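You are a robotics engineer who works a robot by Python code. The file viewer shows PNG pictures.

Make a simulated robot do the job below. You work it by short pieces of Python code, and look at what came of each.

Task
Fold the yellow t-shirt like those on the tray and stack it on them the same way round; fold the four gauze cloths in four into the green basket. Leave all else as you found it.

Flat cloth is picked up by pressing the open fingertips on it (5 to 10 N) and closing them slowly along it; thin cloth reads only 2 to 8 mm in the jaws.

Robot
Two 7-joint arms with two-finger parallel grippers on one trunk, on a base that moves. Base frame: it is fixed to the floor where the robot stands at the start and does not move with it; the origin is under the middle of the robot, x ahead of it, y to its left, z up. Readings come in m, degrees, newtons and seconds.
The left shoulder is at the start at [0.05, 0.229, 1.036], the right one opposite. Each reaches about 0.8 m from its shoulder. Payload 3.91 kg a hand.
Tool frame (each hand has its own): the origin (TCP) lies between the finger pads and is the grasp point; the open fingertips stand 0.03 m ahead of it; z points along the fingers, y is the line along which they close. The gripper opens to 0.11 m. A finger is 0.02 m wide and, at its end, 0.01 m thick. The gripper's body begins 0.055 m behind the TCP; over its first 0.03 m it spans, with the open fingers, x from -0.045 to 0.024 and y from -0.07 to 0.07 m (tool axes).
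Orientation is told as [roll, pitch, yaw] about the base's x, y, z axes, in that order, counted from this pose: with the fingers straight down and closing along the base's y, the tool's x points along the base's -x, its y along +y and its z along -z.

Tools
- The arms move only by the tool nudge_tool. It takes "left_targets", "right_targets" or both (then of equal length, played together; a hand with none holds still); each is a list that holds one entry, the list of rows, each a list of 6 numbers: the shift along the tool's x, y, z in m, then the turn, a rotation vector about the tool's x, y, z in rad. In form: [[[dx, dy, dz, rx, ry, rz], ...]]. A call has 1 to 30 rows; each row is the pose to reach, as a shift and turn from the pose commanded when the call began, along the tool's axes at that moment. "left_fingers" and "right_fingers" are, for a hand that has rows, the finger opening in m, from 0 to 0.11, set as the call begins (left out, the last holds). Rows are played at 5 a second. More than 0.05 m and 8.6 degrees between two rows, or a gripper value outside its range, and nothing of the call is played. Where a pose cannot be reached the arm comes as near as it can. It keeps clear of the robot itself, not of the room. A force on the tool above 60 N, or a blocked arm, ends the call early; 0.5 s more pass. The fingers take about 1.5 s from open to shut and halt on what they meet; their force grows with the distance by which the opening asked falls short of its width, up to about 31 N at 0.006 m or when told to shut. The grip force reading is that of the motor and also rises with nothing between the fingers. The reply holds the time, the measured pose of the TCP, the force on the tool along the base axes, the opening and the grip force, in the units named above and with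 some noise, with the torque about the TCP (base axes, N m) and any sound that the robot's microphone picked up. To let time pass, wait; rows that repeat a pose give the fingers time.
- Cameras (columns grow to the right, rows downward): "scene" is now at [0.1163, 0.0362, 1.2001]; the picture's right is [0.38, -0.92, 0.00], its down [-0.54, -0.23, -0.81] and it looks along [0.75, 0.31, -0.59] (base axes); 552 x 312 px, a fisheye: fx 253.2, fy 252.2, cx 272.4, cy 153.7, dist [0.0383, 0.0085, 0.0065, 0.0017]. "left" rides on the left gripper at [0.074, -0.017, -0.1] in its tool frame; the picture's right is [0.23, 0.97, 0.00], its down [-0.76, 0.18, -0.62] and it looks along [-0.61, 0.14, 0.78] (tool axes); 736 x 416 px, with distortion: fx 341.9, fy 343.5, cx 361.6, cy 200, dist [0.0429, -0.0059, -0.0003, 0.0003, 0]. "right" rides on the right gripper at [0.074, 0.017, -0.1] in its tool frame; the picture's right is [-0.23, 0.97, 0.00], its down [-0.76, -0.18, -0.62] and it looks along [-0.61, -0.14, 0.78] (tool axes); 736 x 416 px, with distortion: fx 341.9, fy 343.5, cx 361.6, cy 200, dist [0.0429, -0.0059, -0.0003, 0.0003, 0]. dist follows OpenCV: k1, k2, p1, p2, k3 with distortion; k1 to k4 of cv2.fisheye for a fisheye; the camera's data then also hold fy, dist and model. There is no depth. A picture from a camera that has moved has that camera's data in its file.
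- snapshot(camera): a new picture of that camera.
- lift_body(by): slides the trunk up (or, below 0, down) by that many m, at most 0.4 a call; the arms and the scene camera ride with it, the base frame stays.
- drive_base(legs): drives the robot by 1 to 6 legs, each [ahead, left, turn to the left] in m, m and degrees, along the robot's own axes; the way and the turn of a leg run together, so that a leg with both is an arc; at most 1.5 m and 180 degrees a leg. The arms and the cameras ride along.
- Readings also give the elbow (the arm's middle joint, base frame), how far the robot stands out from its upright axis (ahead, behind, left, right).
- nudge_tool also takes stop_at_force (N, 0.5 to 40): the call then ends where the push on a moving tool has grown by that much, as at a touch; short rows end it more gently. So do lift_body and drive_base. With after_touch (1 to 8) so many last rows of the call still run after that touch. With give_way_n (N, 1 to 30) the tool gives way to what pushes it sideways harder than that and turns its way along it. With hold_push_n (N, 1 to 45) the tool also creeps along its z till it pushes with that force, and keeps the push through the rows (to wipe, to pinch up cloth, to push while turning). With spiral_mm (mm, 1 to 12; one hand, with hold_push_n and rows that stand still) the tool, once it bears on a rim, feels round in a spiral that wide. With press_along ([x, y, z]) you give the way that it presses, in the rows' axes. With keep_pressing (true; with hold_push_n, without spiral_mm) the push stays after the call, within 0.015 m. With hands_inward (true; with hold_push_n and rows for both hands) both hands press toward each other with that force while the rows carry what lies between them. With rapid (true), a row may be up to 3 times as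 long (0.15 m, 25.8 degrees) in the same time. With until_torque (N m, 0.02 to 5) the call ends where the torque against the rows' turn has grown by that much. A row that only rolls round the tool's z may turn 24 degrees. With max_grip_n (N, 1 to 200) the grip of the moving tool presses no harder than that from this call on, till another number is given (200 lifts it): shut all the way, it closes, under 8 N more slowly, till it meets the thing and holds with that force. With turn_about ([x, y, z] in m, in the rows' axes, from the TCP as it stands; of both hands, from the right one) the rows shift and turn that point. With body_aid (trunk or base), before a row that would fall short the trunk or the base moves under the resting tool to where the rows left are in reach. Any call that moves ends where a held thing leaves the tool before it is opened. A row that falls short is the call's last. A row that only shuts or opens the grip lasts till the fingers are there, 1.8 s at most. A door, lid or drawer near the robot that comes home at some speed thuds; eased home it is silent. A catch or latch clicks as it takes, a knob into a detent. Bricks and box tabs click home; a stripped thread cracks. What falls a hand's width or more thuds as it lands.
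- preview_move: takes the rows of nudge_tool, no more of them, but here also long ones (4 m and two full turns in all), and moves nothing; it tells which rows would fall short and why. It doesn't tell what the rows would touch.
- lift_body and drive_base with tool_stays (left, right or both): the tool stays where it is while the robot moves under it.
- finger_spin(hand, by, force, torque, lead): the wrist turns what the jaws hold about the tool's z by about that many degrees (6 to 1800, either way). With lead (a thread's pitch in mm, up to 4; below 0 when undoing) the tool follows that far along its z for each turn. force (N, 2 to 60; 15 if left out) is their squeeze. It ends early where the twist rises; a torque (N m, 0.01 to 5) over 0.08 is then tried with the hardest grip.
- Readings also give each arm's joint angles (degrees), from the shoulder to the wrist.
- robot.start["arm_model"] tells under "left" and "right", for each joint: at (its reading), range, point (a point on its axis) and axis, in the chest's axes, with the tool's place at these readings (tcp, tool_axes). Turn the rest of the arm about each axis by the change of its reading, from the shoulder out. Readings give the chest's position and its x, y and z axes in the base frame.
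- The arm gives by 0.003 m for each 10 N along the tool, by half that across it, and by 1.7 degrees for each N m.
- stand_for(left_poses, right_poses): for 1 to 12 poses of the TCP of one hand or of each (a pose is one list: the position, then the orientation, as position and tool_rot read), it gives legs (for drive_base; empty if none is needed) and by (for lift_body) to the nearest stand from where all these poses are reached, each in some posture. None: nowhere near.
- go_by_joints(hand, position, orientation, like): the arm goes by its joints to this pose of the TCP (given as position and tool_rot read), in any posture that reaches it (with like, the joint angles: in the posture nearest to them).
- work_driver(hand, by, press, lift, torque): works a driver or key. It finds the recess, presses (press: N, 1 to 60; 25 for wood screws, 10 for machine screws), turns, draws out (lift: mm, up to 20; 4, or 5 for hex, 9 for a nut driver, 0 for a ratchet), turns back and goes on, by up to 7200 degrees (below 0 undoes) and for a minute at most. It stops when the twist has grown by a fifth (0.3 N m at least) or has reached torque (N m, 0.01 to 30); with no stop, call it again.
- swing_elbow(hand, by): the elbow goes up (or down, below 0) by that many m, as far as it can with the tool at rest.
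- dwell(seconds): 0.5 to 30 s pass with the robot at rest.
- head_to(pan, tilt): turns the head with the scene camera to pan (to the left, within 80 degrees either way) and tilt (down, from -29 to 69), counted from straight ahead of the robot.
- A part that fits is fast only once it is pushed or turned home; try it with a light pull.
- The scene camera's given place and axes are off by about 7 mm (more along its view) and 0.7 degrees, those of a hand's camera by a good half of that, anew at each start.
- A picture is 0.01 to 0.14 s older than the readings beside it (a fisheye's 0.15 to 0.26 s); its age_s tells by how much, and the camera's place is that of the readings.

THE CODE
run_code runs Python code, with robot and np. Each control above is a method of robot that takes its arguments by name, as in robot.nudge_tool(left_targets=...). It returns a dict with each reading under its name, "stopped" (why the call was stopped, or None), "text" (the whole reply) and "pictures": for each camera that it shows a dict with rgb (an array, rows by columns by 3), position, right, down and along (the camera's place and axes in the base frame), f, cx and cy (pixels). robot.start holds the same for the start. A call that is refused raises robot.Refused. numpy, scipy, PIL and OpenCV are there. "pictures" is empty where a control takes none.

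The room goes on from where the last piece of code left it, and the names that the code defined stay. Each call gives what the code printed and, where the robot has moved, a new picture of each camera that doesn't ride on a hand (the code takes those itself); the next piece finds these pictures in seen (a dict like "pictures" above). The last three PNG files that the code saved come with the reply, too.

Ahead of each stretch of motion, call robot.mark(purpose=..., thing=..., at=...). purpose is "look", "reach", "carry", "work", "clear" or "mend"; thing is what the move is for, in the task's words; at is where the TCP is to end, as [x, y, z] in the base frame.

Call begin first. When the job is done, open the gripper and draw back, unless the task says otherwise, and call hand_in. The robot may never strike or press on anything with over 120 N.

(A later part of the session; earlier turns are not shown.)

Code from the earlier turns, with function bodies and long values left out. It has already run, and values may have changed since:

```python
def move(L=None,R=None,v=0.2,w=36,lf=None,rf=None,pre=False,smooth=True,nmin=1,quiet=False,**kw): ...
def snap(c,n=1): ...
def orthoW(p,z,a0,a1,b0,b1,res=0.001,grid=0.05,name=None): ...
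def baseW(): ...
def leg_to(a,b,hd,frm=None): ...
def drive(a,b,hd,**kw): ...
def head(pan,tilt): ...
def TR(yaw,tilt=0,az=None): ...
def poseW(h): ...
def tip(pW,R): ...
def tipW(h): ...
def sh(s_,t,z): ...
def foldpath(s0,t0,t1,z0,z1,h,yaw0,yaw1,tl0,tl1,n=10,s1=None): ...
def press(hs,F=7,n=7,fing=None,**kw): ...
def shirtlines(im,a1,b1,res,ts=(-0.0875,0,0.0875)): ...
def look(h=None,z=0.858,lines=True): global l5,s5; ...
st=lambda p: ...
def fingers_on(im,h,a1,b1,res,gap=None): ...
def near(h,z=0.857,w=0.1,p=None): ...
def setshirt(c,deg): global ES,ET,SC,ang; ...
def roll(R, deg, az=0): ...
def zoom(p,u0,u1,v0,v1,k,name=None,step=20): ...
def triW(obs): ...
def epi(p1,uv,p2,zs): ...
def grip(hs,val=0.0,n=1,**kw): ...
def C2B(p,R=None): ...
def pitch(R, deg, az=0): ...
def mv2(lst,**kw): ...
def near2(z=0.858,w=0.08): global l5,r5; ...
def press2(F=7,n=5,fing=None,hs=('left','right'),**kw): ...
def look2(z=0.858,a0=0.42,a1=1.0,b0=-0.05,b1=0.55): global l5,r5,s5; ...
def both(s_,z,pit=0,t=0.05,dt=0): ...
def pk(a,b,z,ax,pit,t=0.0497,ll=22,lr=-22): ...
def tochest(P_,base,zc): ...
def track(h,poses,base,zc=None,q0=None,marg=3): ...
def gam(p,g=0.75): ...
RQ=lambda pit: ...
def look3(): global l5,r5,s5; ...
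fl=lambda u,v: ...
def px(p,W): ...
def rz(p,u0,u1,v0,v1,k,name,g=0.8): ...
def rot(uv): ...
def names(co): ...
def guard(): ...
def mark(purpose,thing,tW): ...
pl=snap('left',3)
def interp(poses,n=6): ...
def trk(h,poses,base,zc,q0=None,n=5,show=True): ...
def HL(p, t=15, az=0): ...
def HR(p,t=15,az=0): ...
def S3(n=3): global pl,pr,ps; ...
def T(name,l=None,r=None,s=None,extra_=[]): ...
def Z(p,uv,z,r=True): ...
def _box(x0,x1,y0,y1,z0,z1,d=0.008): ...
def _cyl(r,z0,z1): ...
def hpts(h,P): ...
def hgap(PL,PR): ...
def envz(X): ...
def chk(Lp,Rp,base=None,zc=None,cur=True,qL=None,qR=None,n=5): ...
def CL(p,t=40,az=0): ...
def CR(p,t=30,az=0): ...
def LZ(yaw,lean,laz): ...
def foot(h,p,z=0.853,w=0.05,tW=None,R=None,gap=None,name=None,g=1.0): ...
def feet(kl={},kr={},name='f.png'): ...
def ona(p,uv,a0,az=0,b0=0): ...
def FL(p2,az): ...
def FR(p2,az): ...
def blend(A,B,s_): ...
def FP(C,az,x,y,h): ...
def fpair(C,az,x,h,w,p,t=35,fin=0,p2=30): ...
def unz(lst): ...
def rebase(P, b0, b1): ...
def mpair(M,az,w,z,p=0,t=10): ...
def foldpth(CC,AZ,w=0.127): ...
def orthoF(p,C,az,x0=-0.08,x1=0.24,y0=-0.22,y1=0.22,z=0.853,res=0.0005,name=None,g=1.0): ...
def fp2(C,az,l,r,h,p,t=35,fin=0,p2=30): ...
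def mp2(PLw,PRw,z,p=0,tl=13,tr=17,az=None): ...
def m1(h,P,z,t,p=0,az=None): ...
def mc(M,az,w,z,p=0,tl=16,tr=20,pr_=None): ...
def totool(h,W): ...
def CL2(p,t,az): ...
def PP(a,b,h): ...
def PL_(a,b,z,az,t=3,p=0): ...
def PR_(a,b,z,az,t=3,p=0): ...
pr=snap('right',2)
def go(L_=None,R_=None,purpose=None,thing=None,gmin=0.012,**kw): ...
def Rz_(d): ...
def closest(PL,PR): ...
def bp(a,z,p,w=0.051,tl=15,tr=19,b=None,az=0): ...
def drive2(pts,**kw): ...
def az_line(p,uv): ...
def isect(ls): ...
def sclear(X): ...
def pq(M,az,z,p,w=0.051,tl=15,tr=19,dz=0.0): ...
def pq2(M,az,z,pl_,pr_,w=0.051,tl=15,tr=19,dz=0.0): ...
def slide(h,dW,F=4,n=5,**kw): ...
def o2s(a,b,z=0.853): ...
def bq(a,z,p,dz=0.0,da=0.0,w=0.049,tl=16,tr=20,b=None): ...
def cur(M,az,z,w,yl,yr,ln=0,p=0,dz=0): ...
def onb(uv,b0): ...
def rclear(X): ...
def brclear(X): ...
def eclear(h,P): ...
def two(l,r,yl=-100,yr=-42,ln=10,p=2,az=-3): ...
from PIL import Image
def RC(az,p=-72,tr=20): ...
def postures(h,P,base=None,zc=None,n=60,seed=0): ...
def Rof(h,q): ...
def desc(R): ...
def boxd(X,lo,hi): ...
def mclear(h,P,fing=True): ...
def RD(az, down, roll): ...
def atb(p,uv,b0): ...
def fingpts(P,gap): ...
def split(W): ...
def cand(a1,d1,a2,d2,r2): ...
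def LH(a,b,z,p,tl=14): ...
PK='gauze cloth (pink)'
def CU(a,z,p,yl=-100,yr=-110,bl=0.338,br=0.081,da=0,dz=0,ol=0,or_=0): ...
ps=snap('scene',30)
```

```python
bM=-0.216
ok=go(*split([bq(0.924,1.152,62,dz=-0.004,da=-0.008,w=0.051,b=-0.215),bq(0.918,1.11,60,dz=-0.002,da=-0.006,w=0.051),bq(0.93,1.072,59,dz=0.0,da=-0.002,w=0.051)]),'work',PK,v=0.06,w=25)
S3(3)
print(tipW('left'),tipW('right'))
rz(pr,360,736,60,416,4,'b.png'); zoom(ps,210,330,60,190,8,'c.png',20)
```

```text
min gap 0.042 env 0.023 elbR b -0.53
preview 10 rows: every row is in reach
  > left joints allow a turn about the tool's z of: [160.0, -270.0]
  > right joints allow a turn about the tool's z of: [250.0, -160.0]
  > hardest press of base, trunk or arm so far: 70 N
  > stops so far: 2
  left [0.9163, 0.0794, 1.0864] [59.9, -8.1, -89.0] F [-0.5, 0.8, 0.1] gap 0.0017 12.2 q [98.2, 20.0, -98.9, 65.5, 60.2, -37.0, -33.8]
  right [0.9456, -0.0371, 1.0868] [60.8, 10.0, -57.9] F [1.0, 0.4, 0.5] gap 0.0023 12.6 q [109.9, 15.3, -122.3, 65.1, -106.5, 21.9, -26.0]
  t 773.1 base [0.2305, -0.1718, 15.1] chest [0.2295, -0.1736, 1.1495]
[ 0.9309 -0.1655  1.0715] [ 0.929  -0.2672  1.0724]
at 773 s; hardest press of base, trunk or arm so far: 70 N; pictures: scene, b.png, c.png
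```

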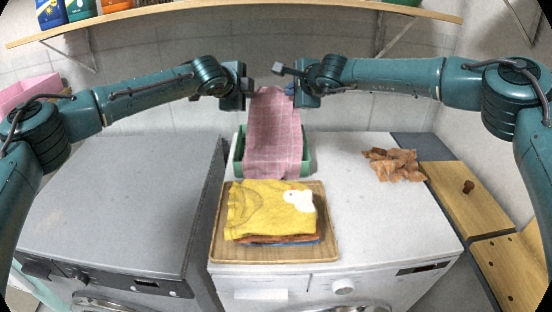

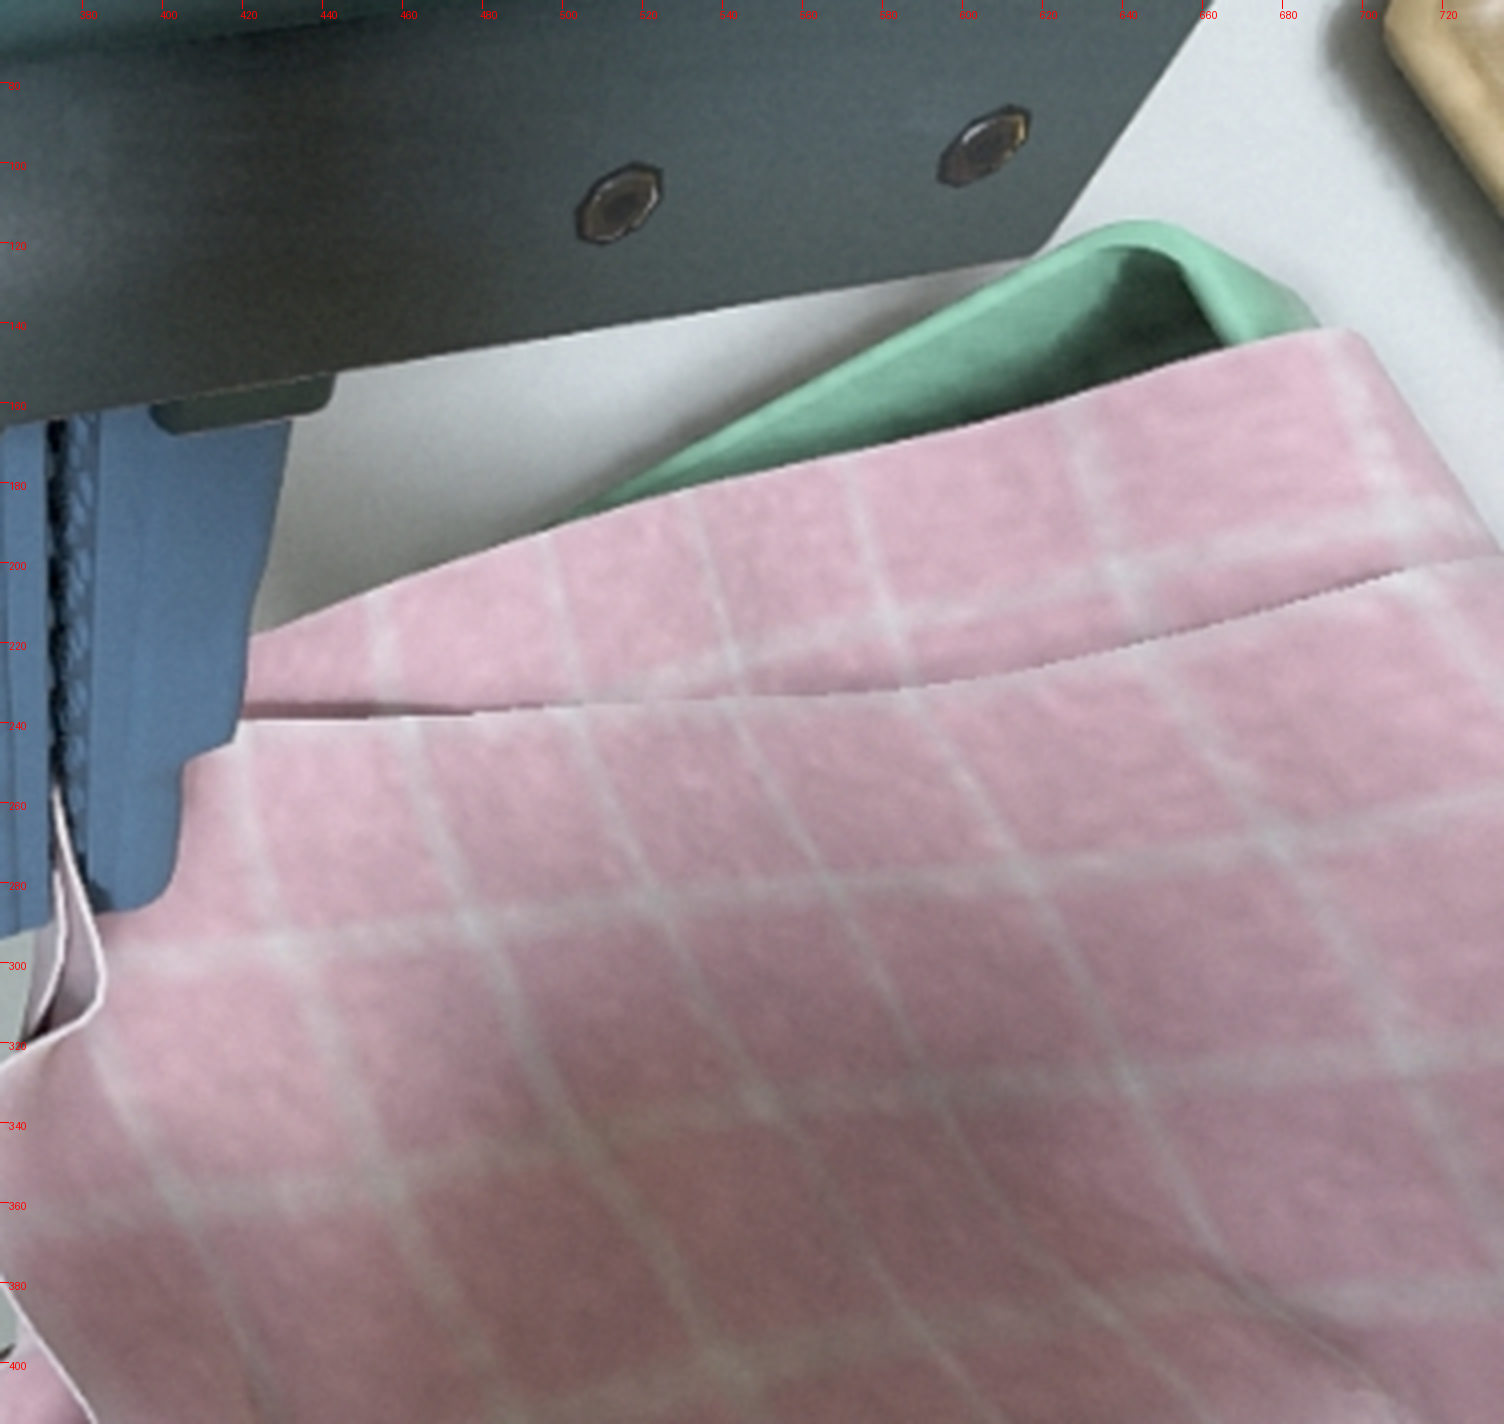

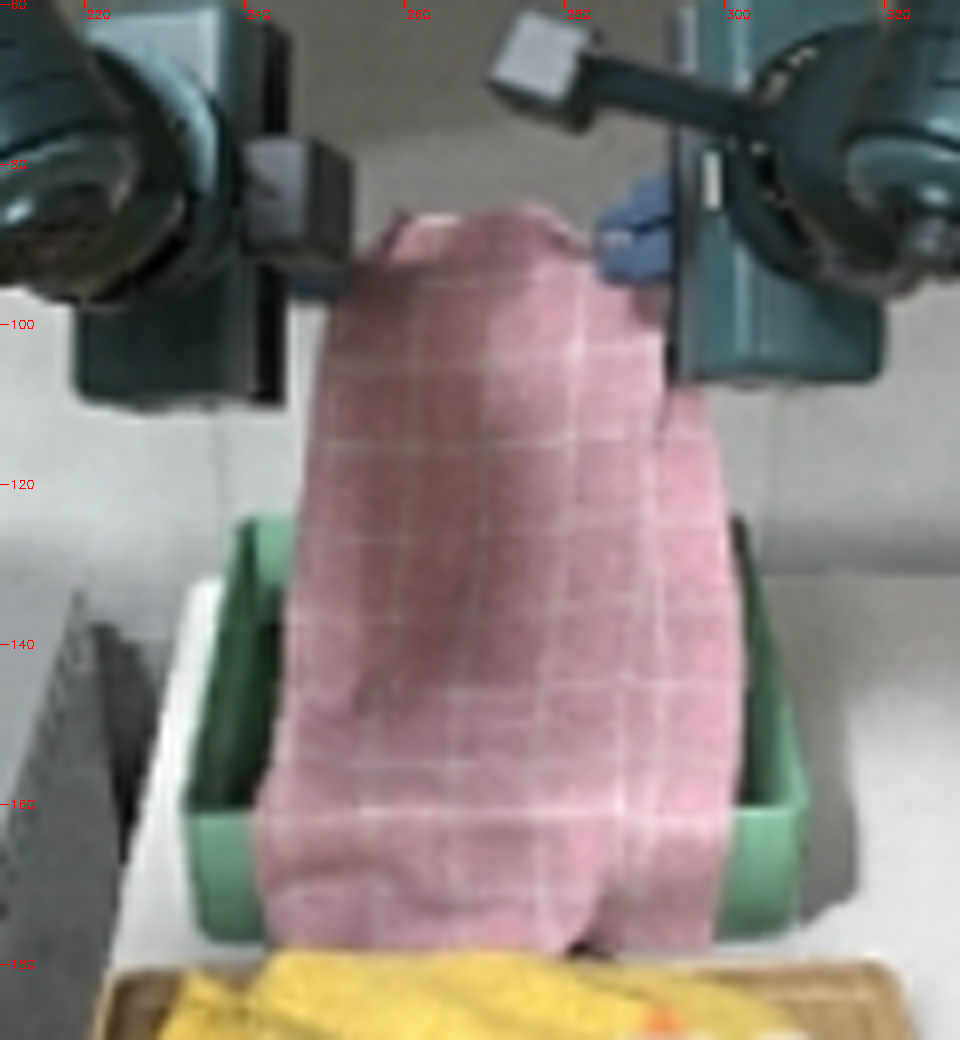

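```python
ok=go(*split([bq(0.915,1.13,60,dz=-0.004,da=-0.012,w=0.051),bq(0.895,1.185,64,dz=-0.004,da=-0.026,w=0.05),bq(0.886,1.165,63,dz=-0.004,da=-0.03,w=0.05)]),'mend',PK,v=0.06,w=25)
S3(3);S3(3)
print(tipW('left'),tipW('right'))
rz(pr,460,736,140,416,5,'b.png'); zoom(ps,210,330,60,190,8,'c.png',20)
```

```text
min gap 0.041 env 0.007 elbR b -0.56
preview 14 rows: every row is in reach
  > left joints allow a turn about the tool's z of: [160.0, -270.0]
  > right joints allow a turn about the tool's z of: [250.0, -180.0]
  > hardest press of base, trunk or arm so far: 70 N
  > stops so far: 2
  left [0.8861, 0.0709, 1.1804] [64.0, -7.2, -89.6] F [-0.5, 0.8, 0.0] gap 0.0017 12.1 q [107.1, 24.0, -96.5, 74.6, 60.9, -43.6, -31.7]
  right [0.8886, -0.0519, 1.1761] [64.2, 9.0, -57.1] F [1.3, 0.5, 0.3] gap 0.0023 12.9 q [123.8, 21.8, -121.8, 82.5, -112.5, 28.6, -15.3]
  t 776.4 base [0.2305, -0.1718, 15.1] chest [0.2295, -0.1736, 1.1496]
[ 0.9005 -0.1661  1.1674] [ 0.8709 -0.2668  1.1632]
at 778 s; hardest press of base, trunk or arm so far: 70 N; pictures: scene, b.png, c.png
```

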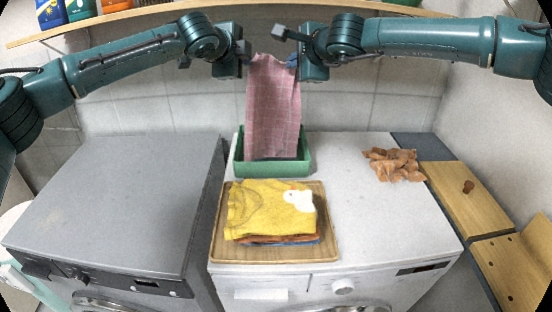

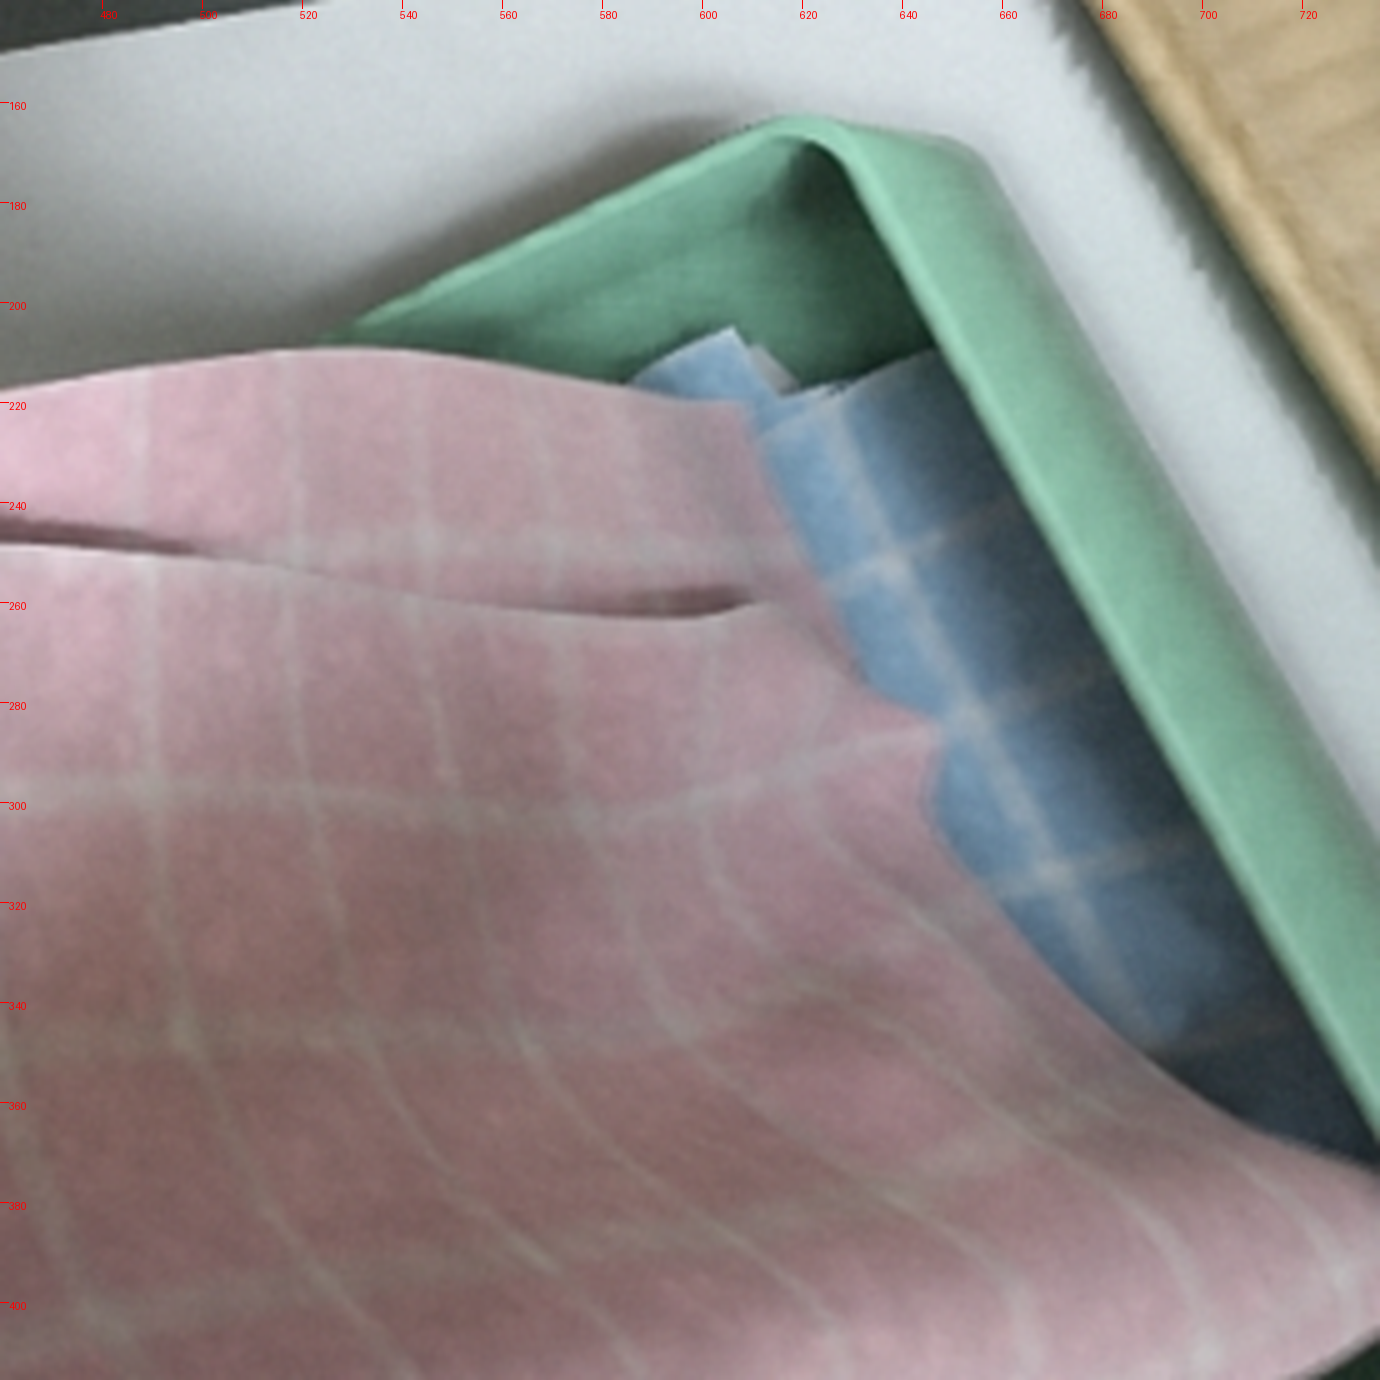

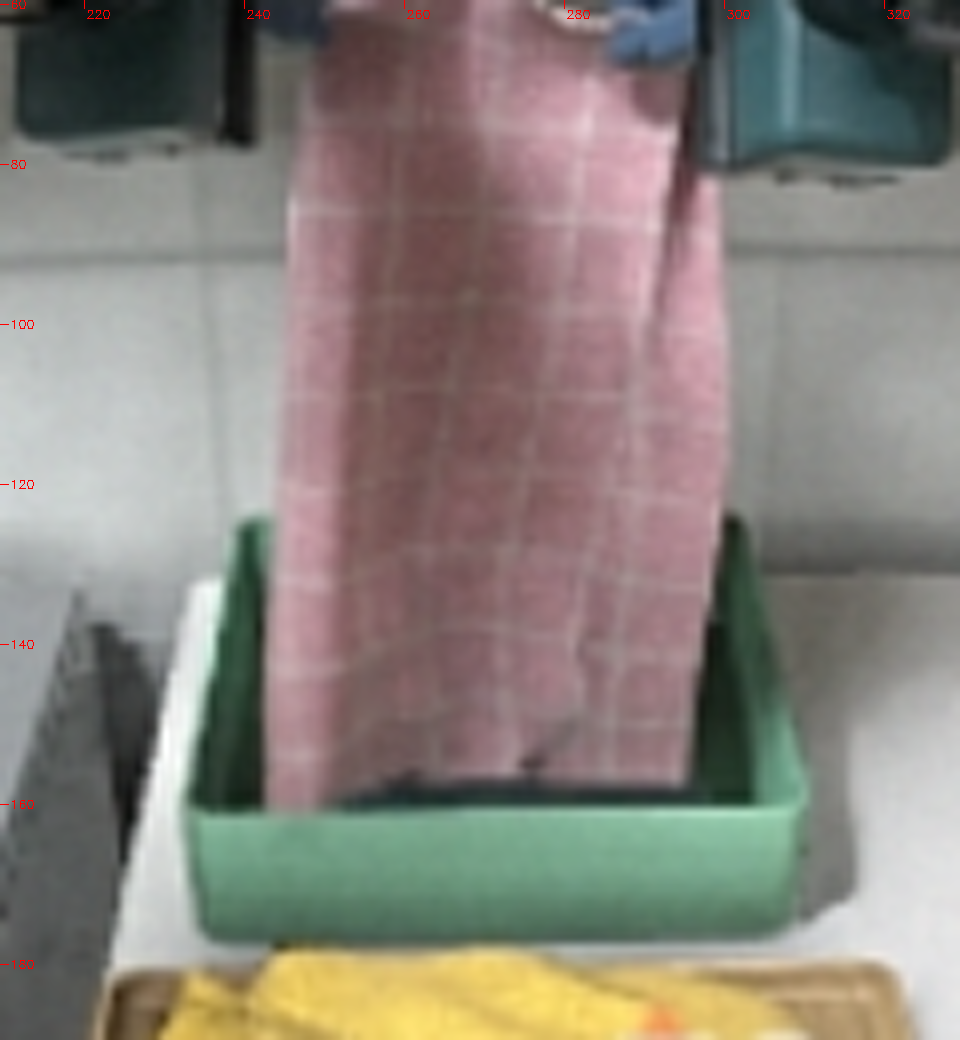

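```python
bM=-0.218
ok=go(*split([bq(0.885,1.147,61,dz=0.007,da=-0.033,w=0.05),bq(0.899,1.128,60,dz=0.005,da=-0.028,w=0.05),bq(0.932,1.111,60,dz=0.003,da=-0.018,w=0.051),bq(0.952,1.09,61,dz=0.002,da=-0.01,w=0.051)]),'work',PK,v=0.05,w=25)
S3(3)
print(tipW('left'),tipW('right'))
rz(pr,360,736,60,416,4,'b.png');rz(pl,360,736,100,416,4,'a.png'); zoom(ps,210,330,60,190,8,'c.png',20)
```

```text
min gap 0.044 env 0.026 elbR b -0.56
preview 14 rows: every row is in reach
  > left joints allow a turn about the tool's z of: [140.0, -270.0]
  > right joints allow a turn about the tool's z of: [220.0, -130.0]
  > hardest press of base, trunk or arm so far: 70 N
  > stops so far: 2
  left [0.9417, 0.0847, 1.1027] [61.8, -7.6, -89.3] F [-0.5, 0.7, 0.0] gap 0.0017 12.0 q [98.1, 15.7, -97.8, 55.7, 65.3, -34.3, -41.7]
  right [0.9635, -0.0341, 1.1047] [62.3, 9.7, -57.6] F [1.4, 0.4, 0.3] gap 0.0023 12.7 q [109.7, 13.0, -122.3, 58.6, -97.5, 20.5, -35.3]
  t 781.0 base [0.2305, -0.1718, 15.1] chest [0.2295, -0.1736, 1.1496]
[ 0.9573 -0.1669  1.0886] [ 0.9474 -0.2688  1.091 ]
at 781 s; hardest press of base, trunk or arm so far: 70 N; pictures: scene, b.png, a.png, c.png
```

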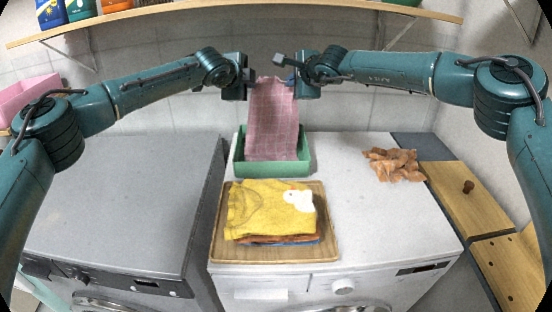

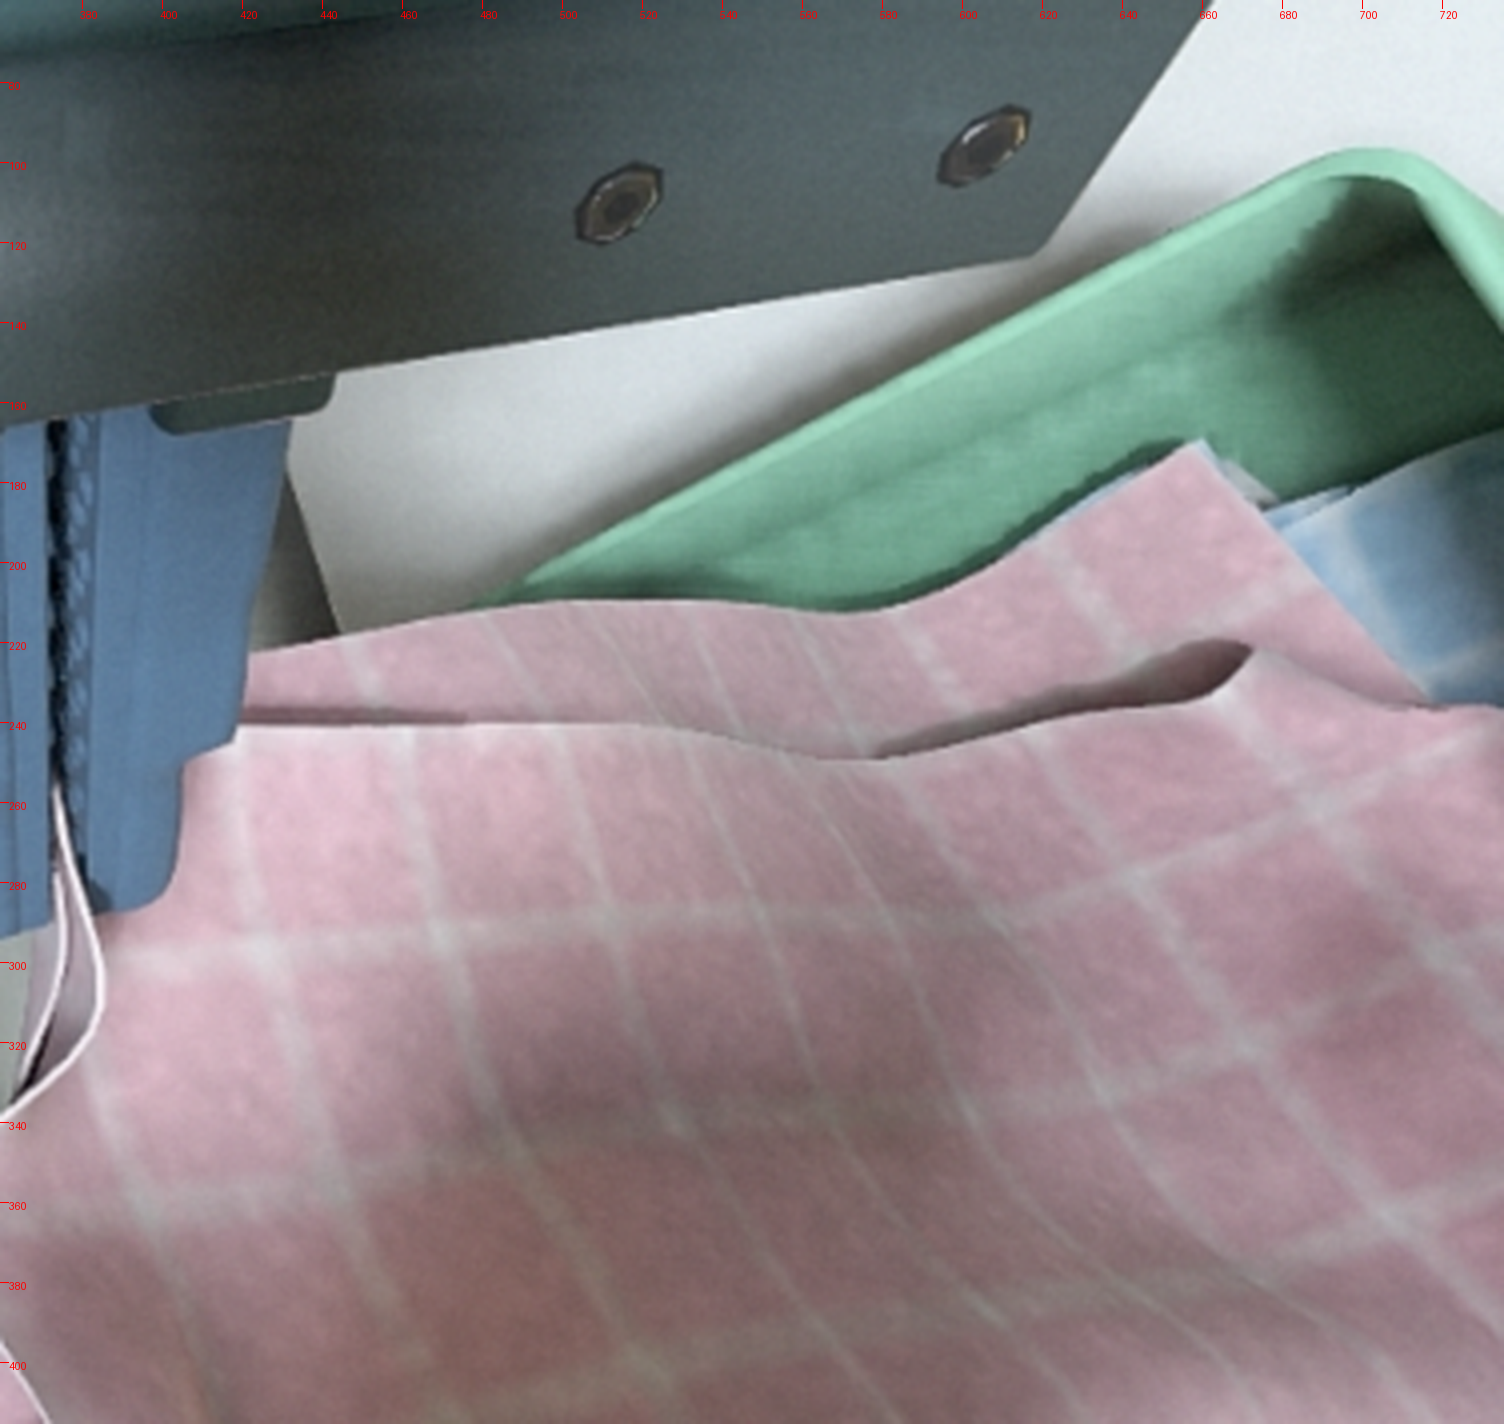

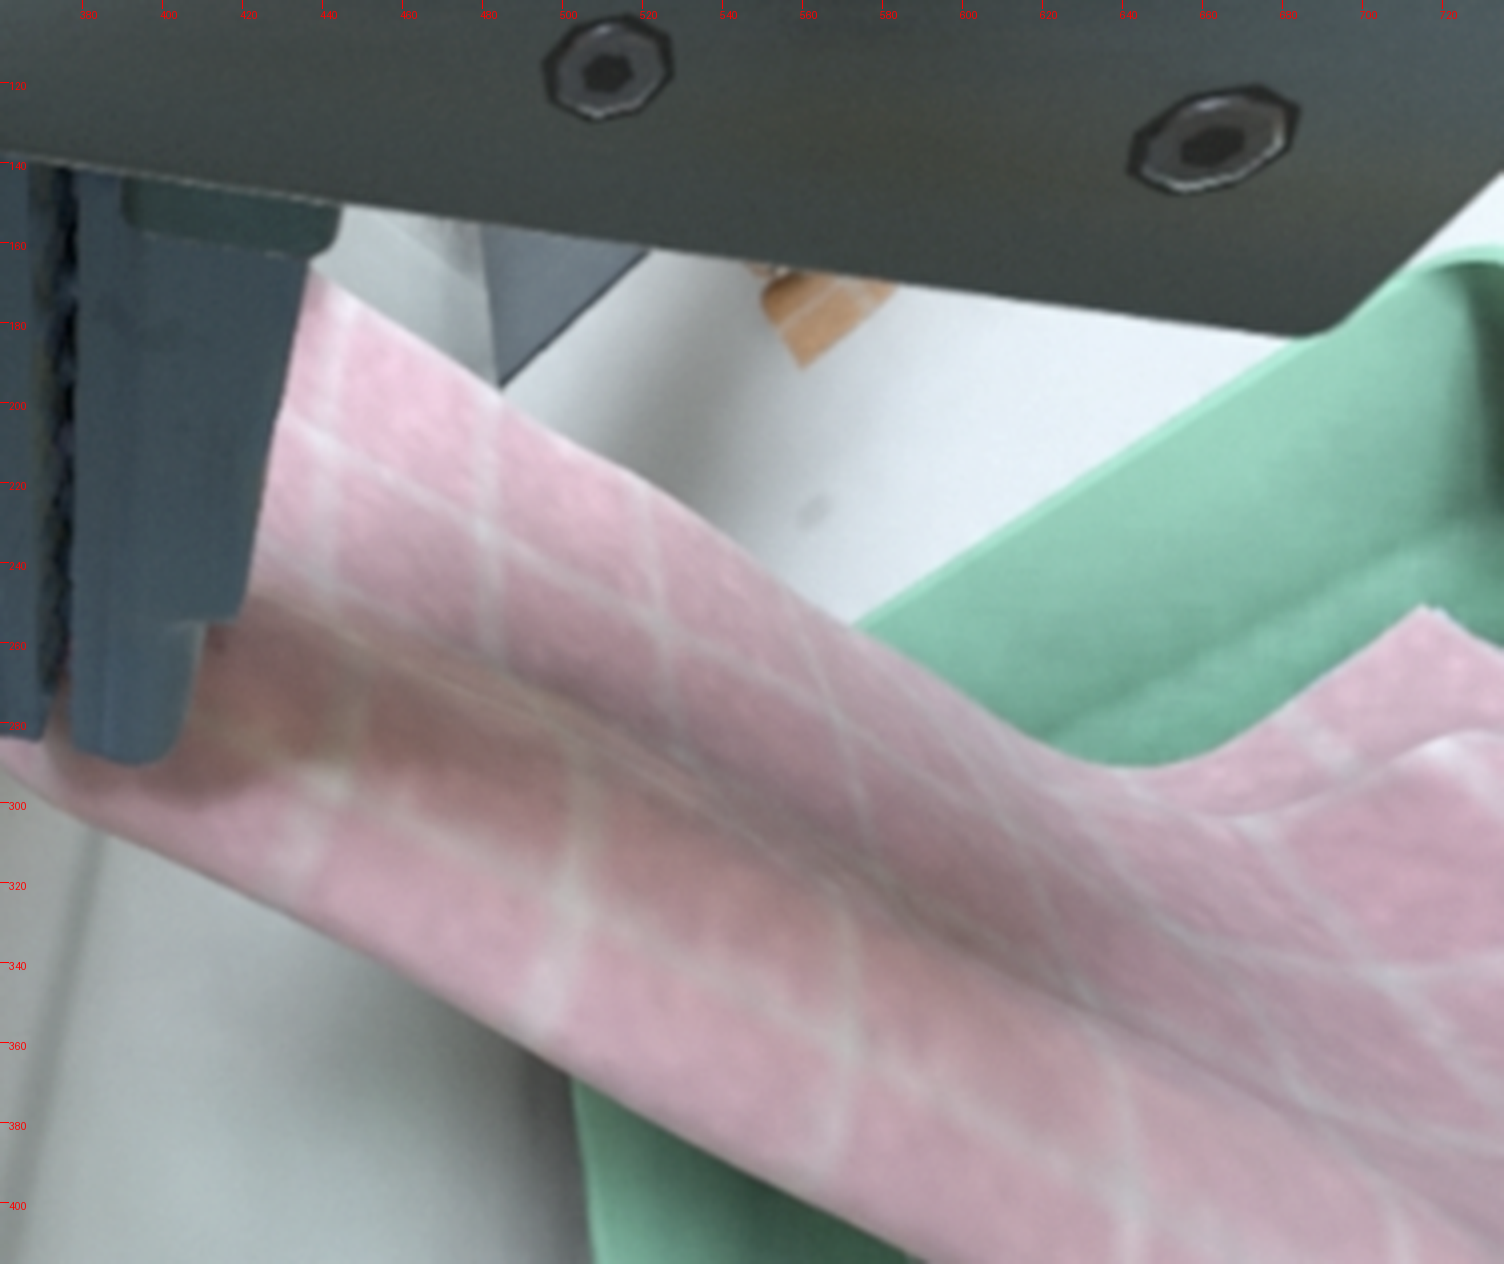

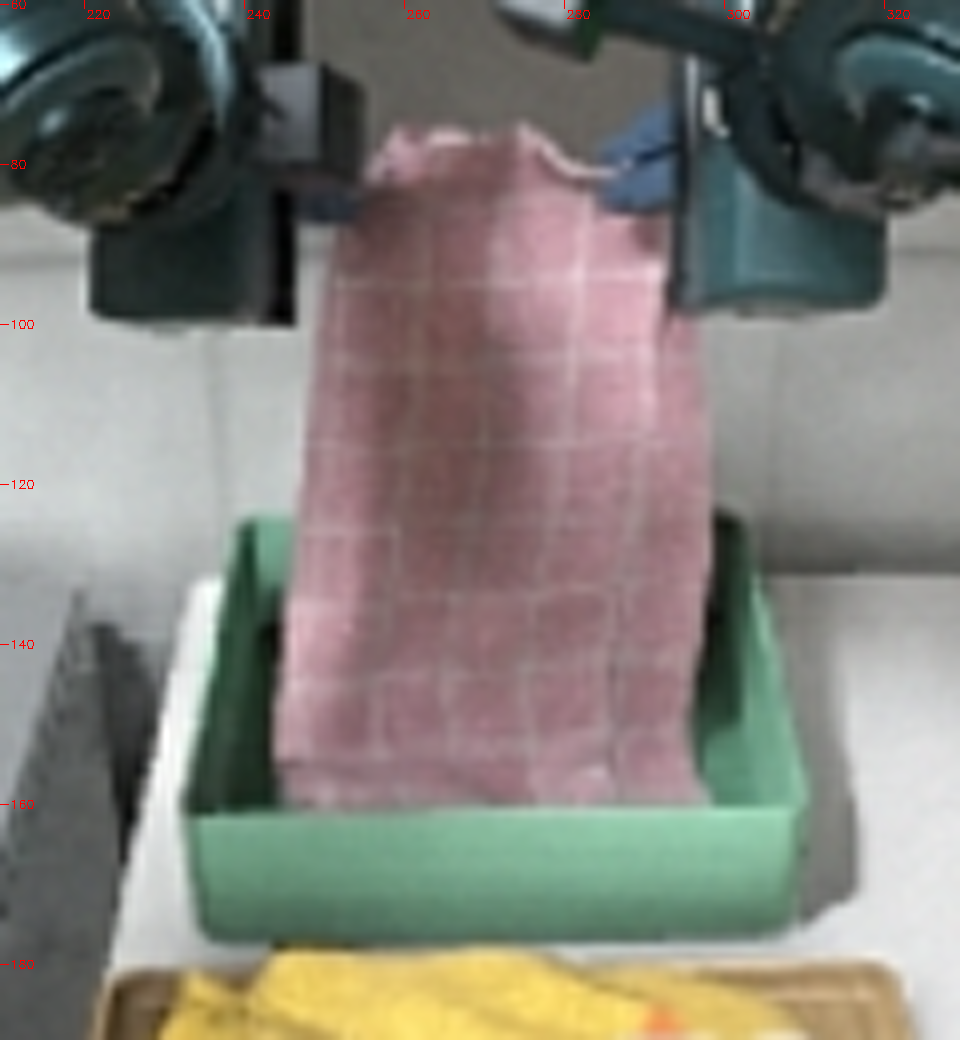

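```python
T('far corner',r=(658,171),l=(715,251))
T('far l9',r=(621,194),l=(681,277))
T('near l9 x c1',r=(688,263),l=(710,343))
T('near l8 edge',r=(619,240),l=(676,304))
a=orthoW(pr,0.875,0.83,1.06,-0.33,-0.11,res=0.0003,grid=0.05); Image.fromarray(a).save('b.png')
print('fold',Z(ps,(244.5,159),0.875,False),Z(ps,(244,154),0.878,False))
```

```text
far corner [ 0.8918 -0.3064  0.8641] [0.0015, 0.0015]
far l9 [ 0.9188 -0.3008  0.8619] [0.0014, 0.0014]
near l9 x c1 [ 0.9132 -0.2408  0.8669] [0.0109, 0.0109]
near l8 edge [ 0.9268 -0.2666  0.8799] [0.0018, 0.0018]
fold [ 0.9048 -0.1422  0.875 ] [ 0.9264 -0.1389  0.878 ]
at 781 s; hardest press of base, trunk or arm so far: 70 N; pictures: b.png
```

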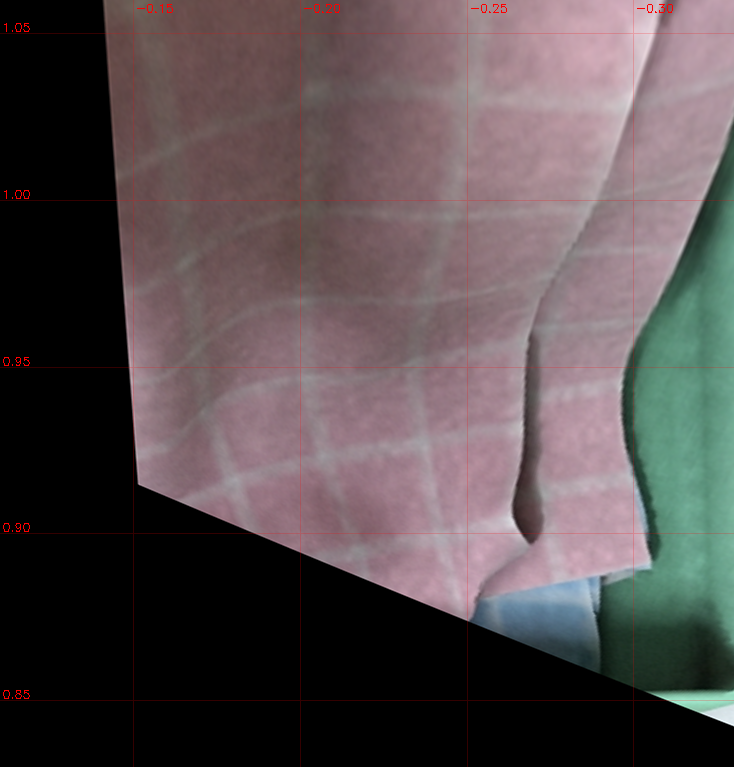

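```python
bM=-0.22
ok=go(*split([bq(0.985,1.08,63,dz=-0.01,da=-0.03,w=0.05),bq(1.0,1.042,65,dz=-0.004,da=-0.02,w=0.0505),bq(1.006,1.008,67,dz=0.0,da=-0.006,w=0.051)]),'work',PK,v=0.05,w=25)
S3(3)
print(tipW('left'),tipW('right'))
rz(pr,300,736,60,416,3,'b.png');rz(pl,300,736,100,416,3,'a.png'); zoom(ps,210,330,70,190,8,'c.png',20)
```

```text
min gap 0.042 env 0.059 elbR b -0.51
preview 14 rows: every row is in reach
  > left joints allow a turn about the tool's z of: [130.0, -300.0]
  > right joints allow a turn about the tool's z of: [300.0, -120.0]
  > hardest press of base, trunk or arm so far: 70 N
  > stops so far: 2
  left [0.9914, 0.0959, 1.0196] [67.7, -6.2, -89.7] F [-0.5, 1.0, 0.2] gap 0.0017 11.8 q [86.0, 2.9, -97.6, 28.2, 68.3, -16.8, -54.5]
  right [1.0167, -0.0224, 1.0191] [68.2, 7.7, -56.7] F [1.2, 0.2, 0.9] gap 0.0023 12.9 q [90.6, 3.6, -115.6, 31.4, -88.3, 9.8, -59.7]
  t 784.6 base [0.2305, -0.1718, 15.1] chest [0.2297, -0.1733, 1.1517]
[ 1.0096 -0.1687  1.0083] [ 1.0032 -0.2711  1.0081]
at 785 s; hardest press of base, trunk or arm so far: 70 N; pictures: scene, b.png, a.png, c.png
```

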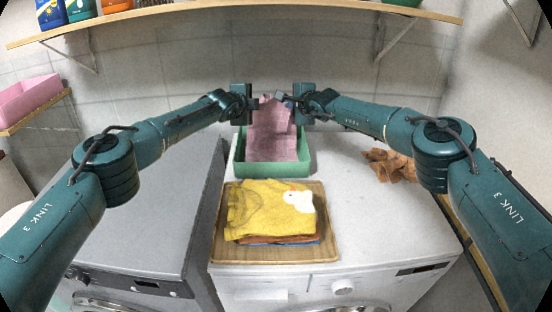

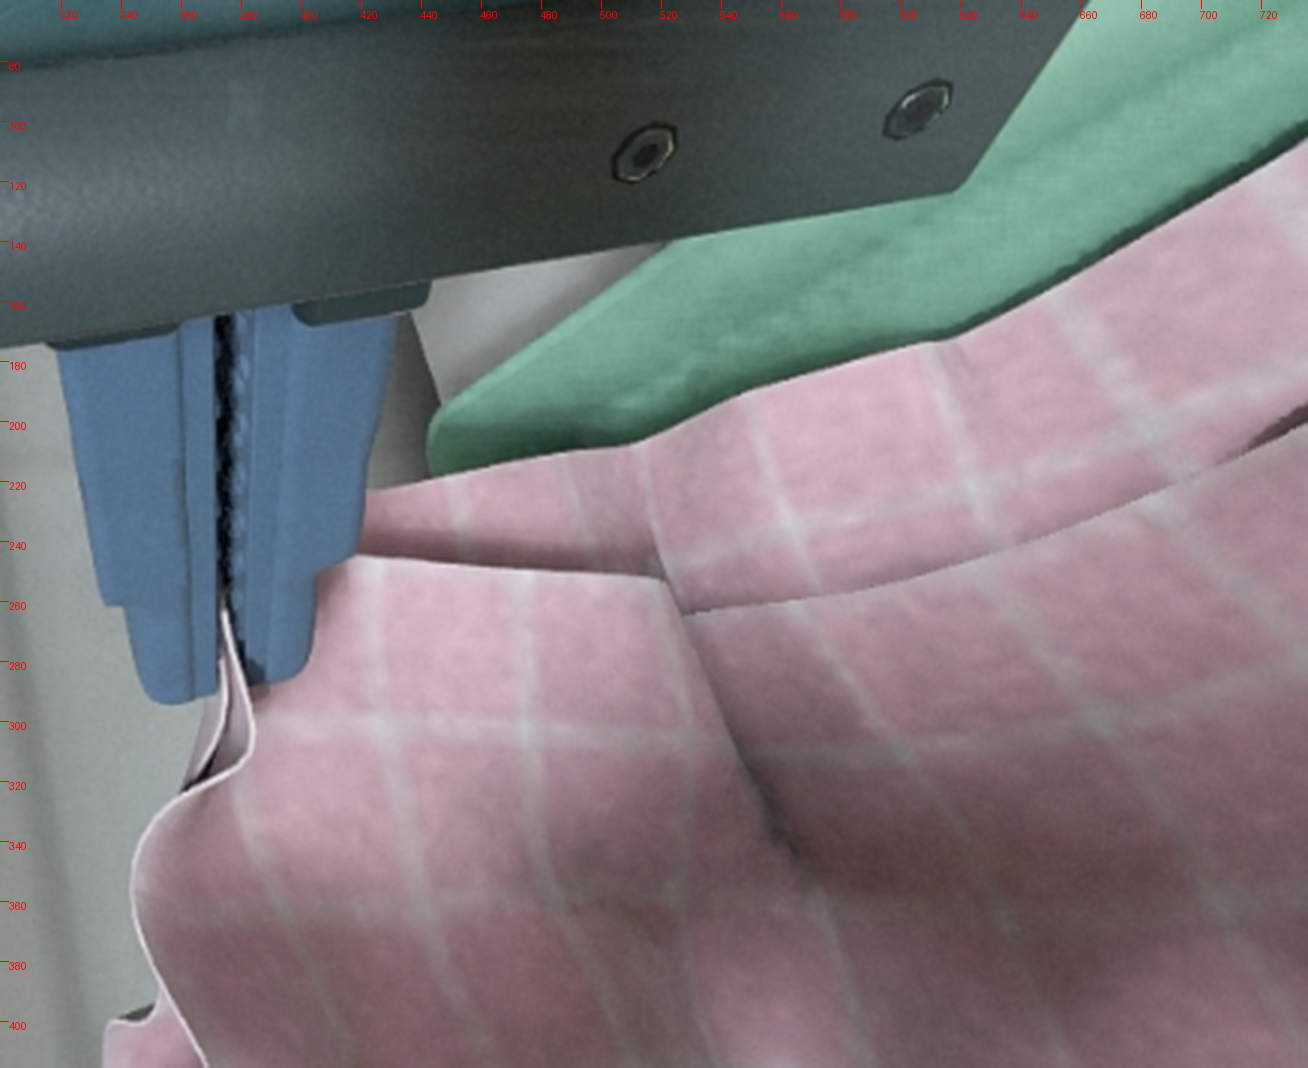

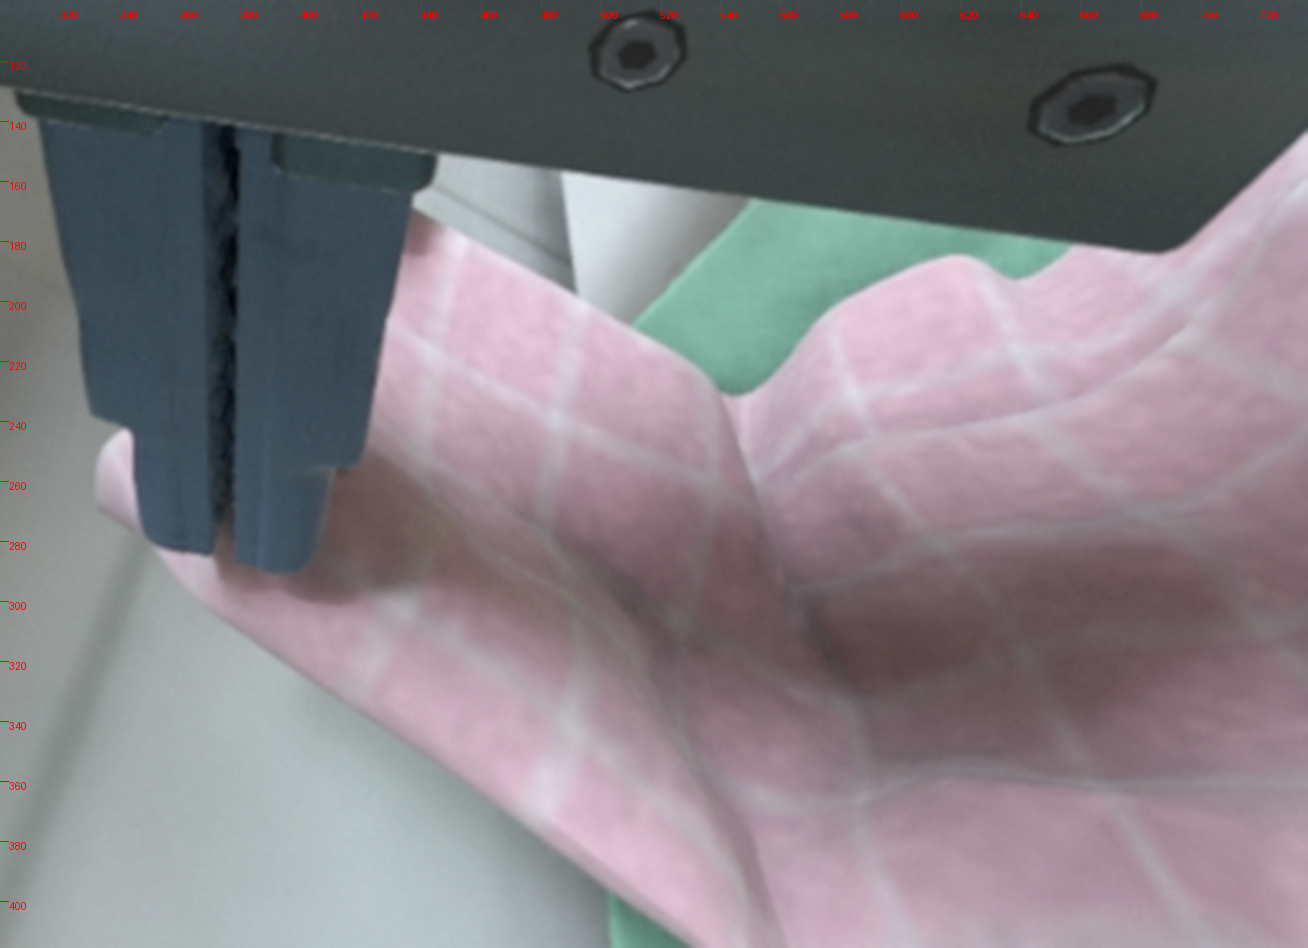

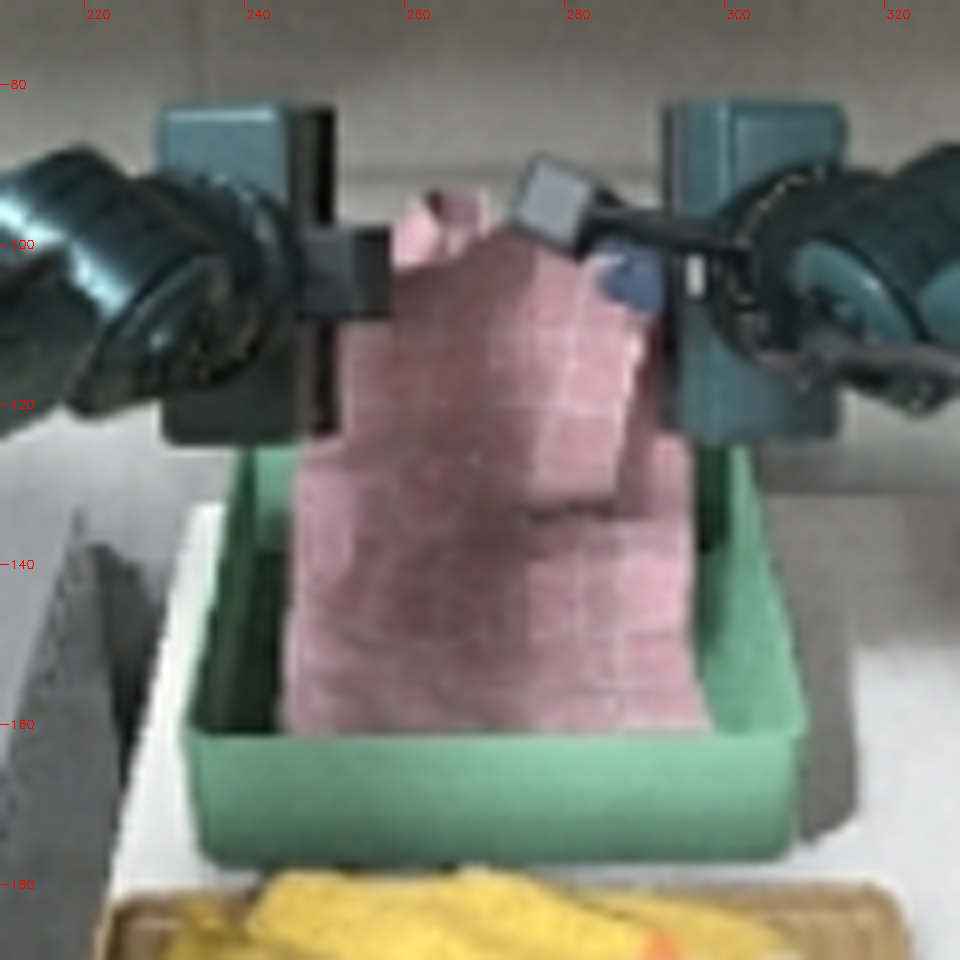

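```python
T('n l2 c1',r=(424,300),l=(443,218))
T('n l3 c1',r=(476,304),l=(485,238))
T('n l4 c1',r=(528,308),l=(537,263))
T('n l4 edge',r=(518,252),l=(534,228))
T('f l6 edge',r=(548,192),l=(575,207))
T('f l6 c1',r=(561,234),l=(581,232))
T('n l6 edge',r=(565,261),l=(588,246))
T('n l6 c1',r=(595,305),l=(610,280))
T('f l7 edge',r=(609,174),l=(621,185))
T('n l7 edge',r=(627,246),l=(648,236))
T('n l7 c1',r=(664,300),l=(682,271))
T('n l6 c2',r=(632,363),l=(641,317))
print(Z(pr,(650,153),0.865),Z(pr,(716,118),0.865))
```

```text
n l2 c1 [ 1.0245 -0.2548  0.9695] [0.0012, 0.0012]
n l3 c1 [ 1.0173 -0.2471  0.9417] [0.001, 0.001]
n l4 c1 [ 1.0103 -0.239   0.9101] [0.0018, 0.0018]
n l4 edge [ 1.005  -0.2699  0.9102] [0.0009, 0.0009]
f l6 edge [ 0.9902 -0.3014  0.8825] [0.0018, 0.0018]
f l6 c1 [ 0.9934 -0.2753  0.8818] [0.0015, 0.0015]
n l6 edge [ 0.9943 -0.2595  0.8832] [0.0034, 0.0034]
n l6 c1 [ 0.9932 -0.2329  0.8765] [0.0023, 0.0023]
f l7 edge [ 0.9602 -0.2979  0.8747] [0.0013, 0.0013]
n l7 edge [ 0.9699 -0.2595  0.8639] [0.0032, 0.0032]
n l7 c1 [ 0.9669 -0.2291  0.8608] [0.0028, 0.0028]
n l6 c2 [ 0.9871 -0.2025  0.8766] [0.0022, 0.0022]
[ 0.9446 -0.3016  0.865 ] [ 0.9175 -0.3036  0.865 ]
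at 785 s; hardest press of base, trunk or arm so far: 70 N; pictures: none, as the robot has not moved
```

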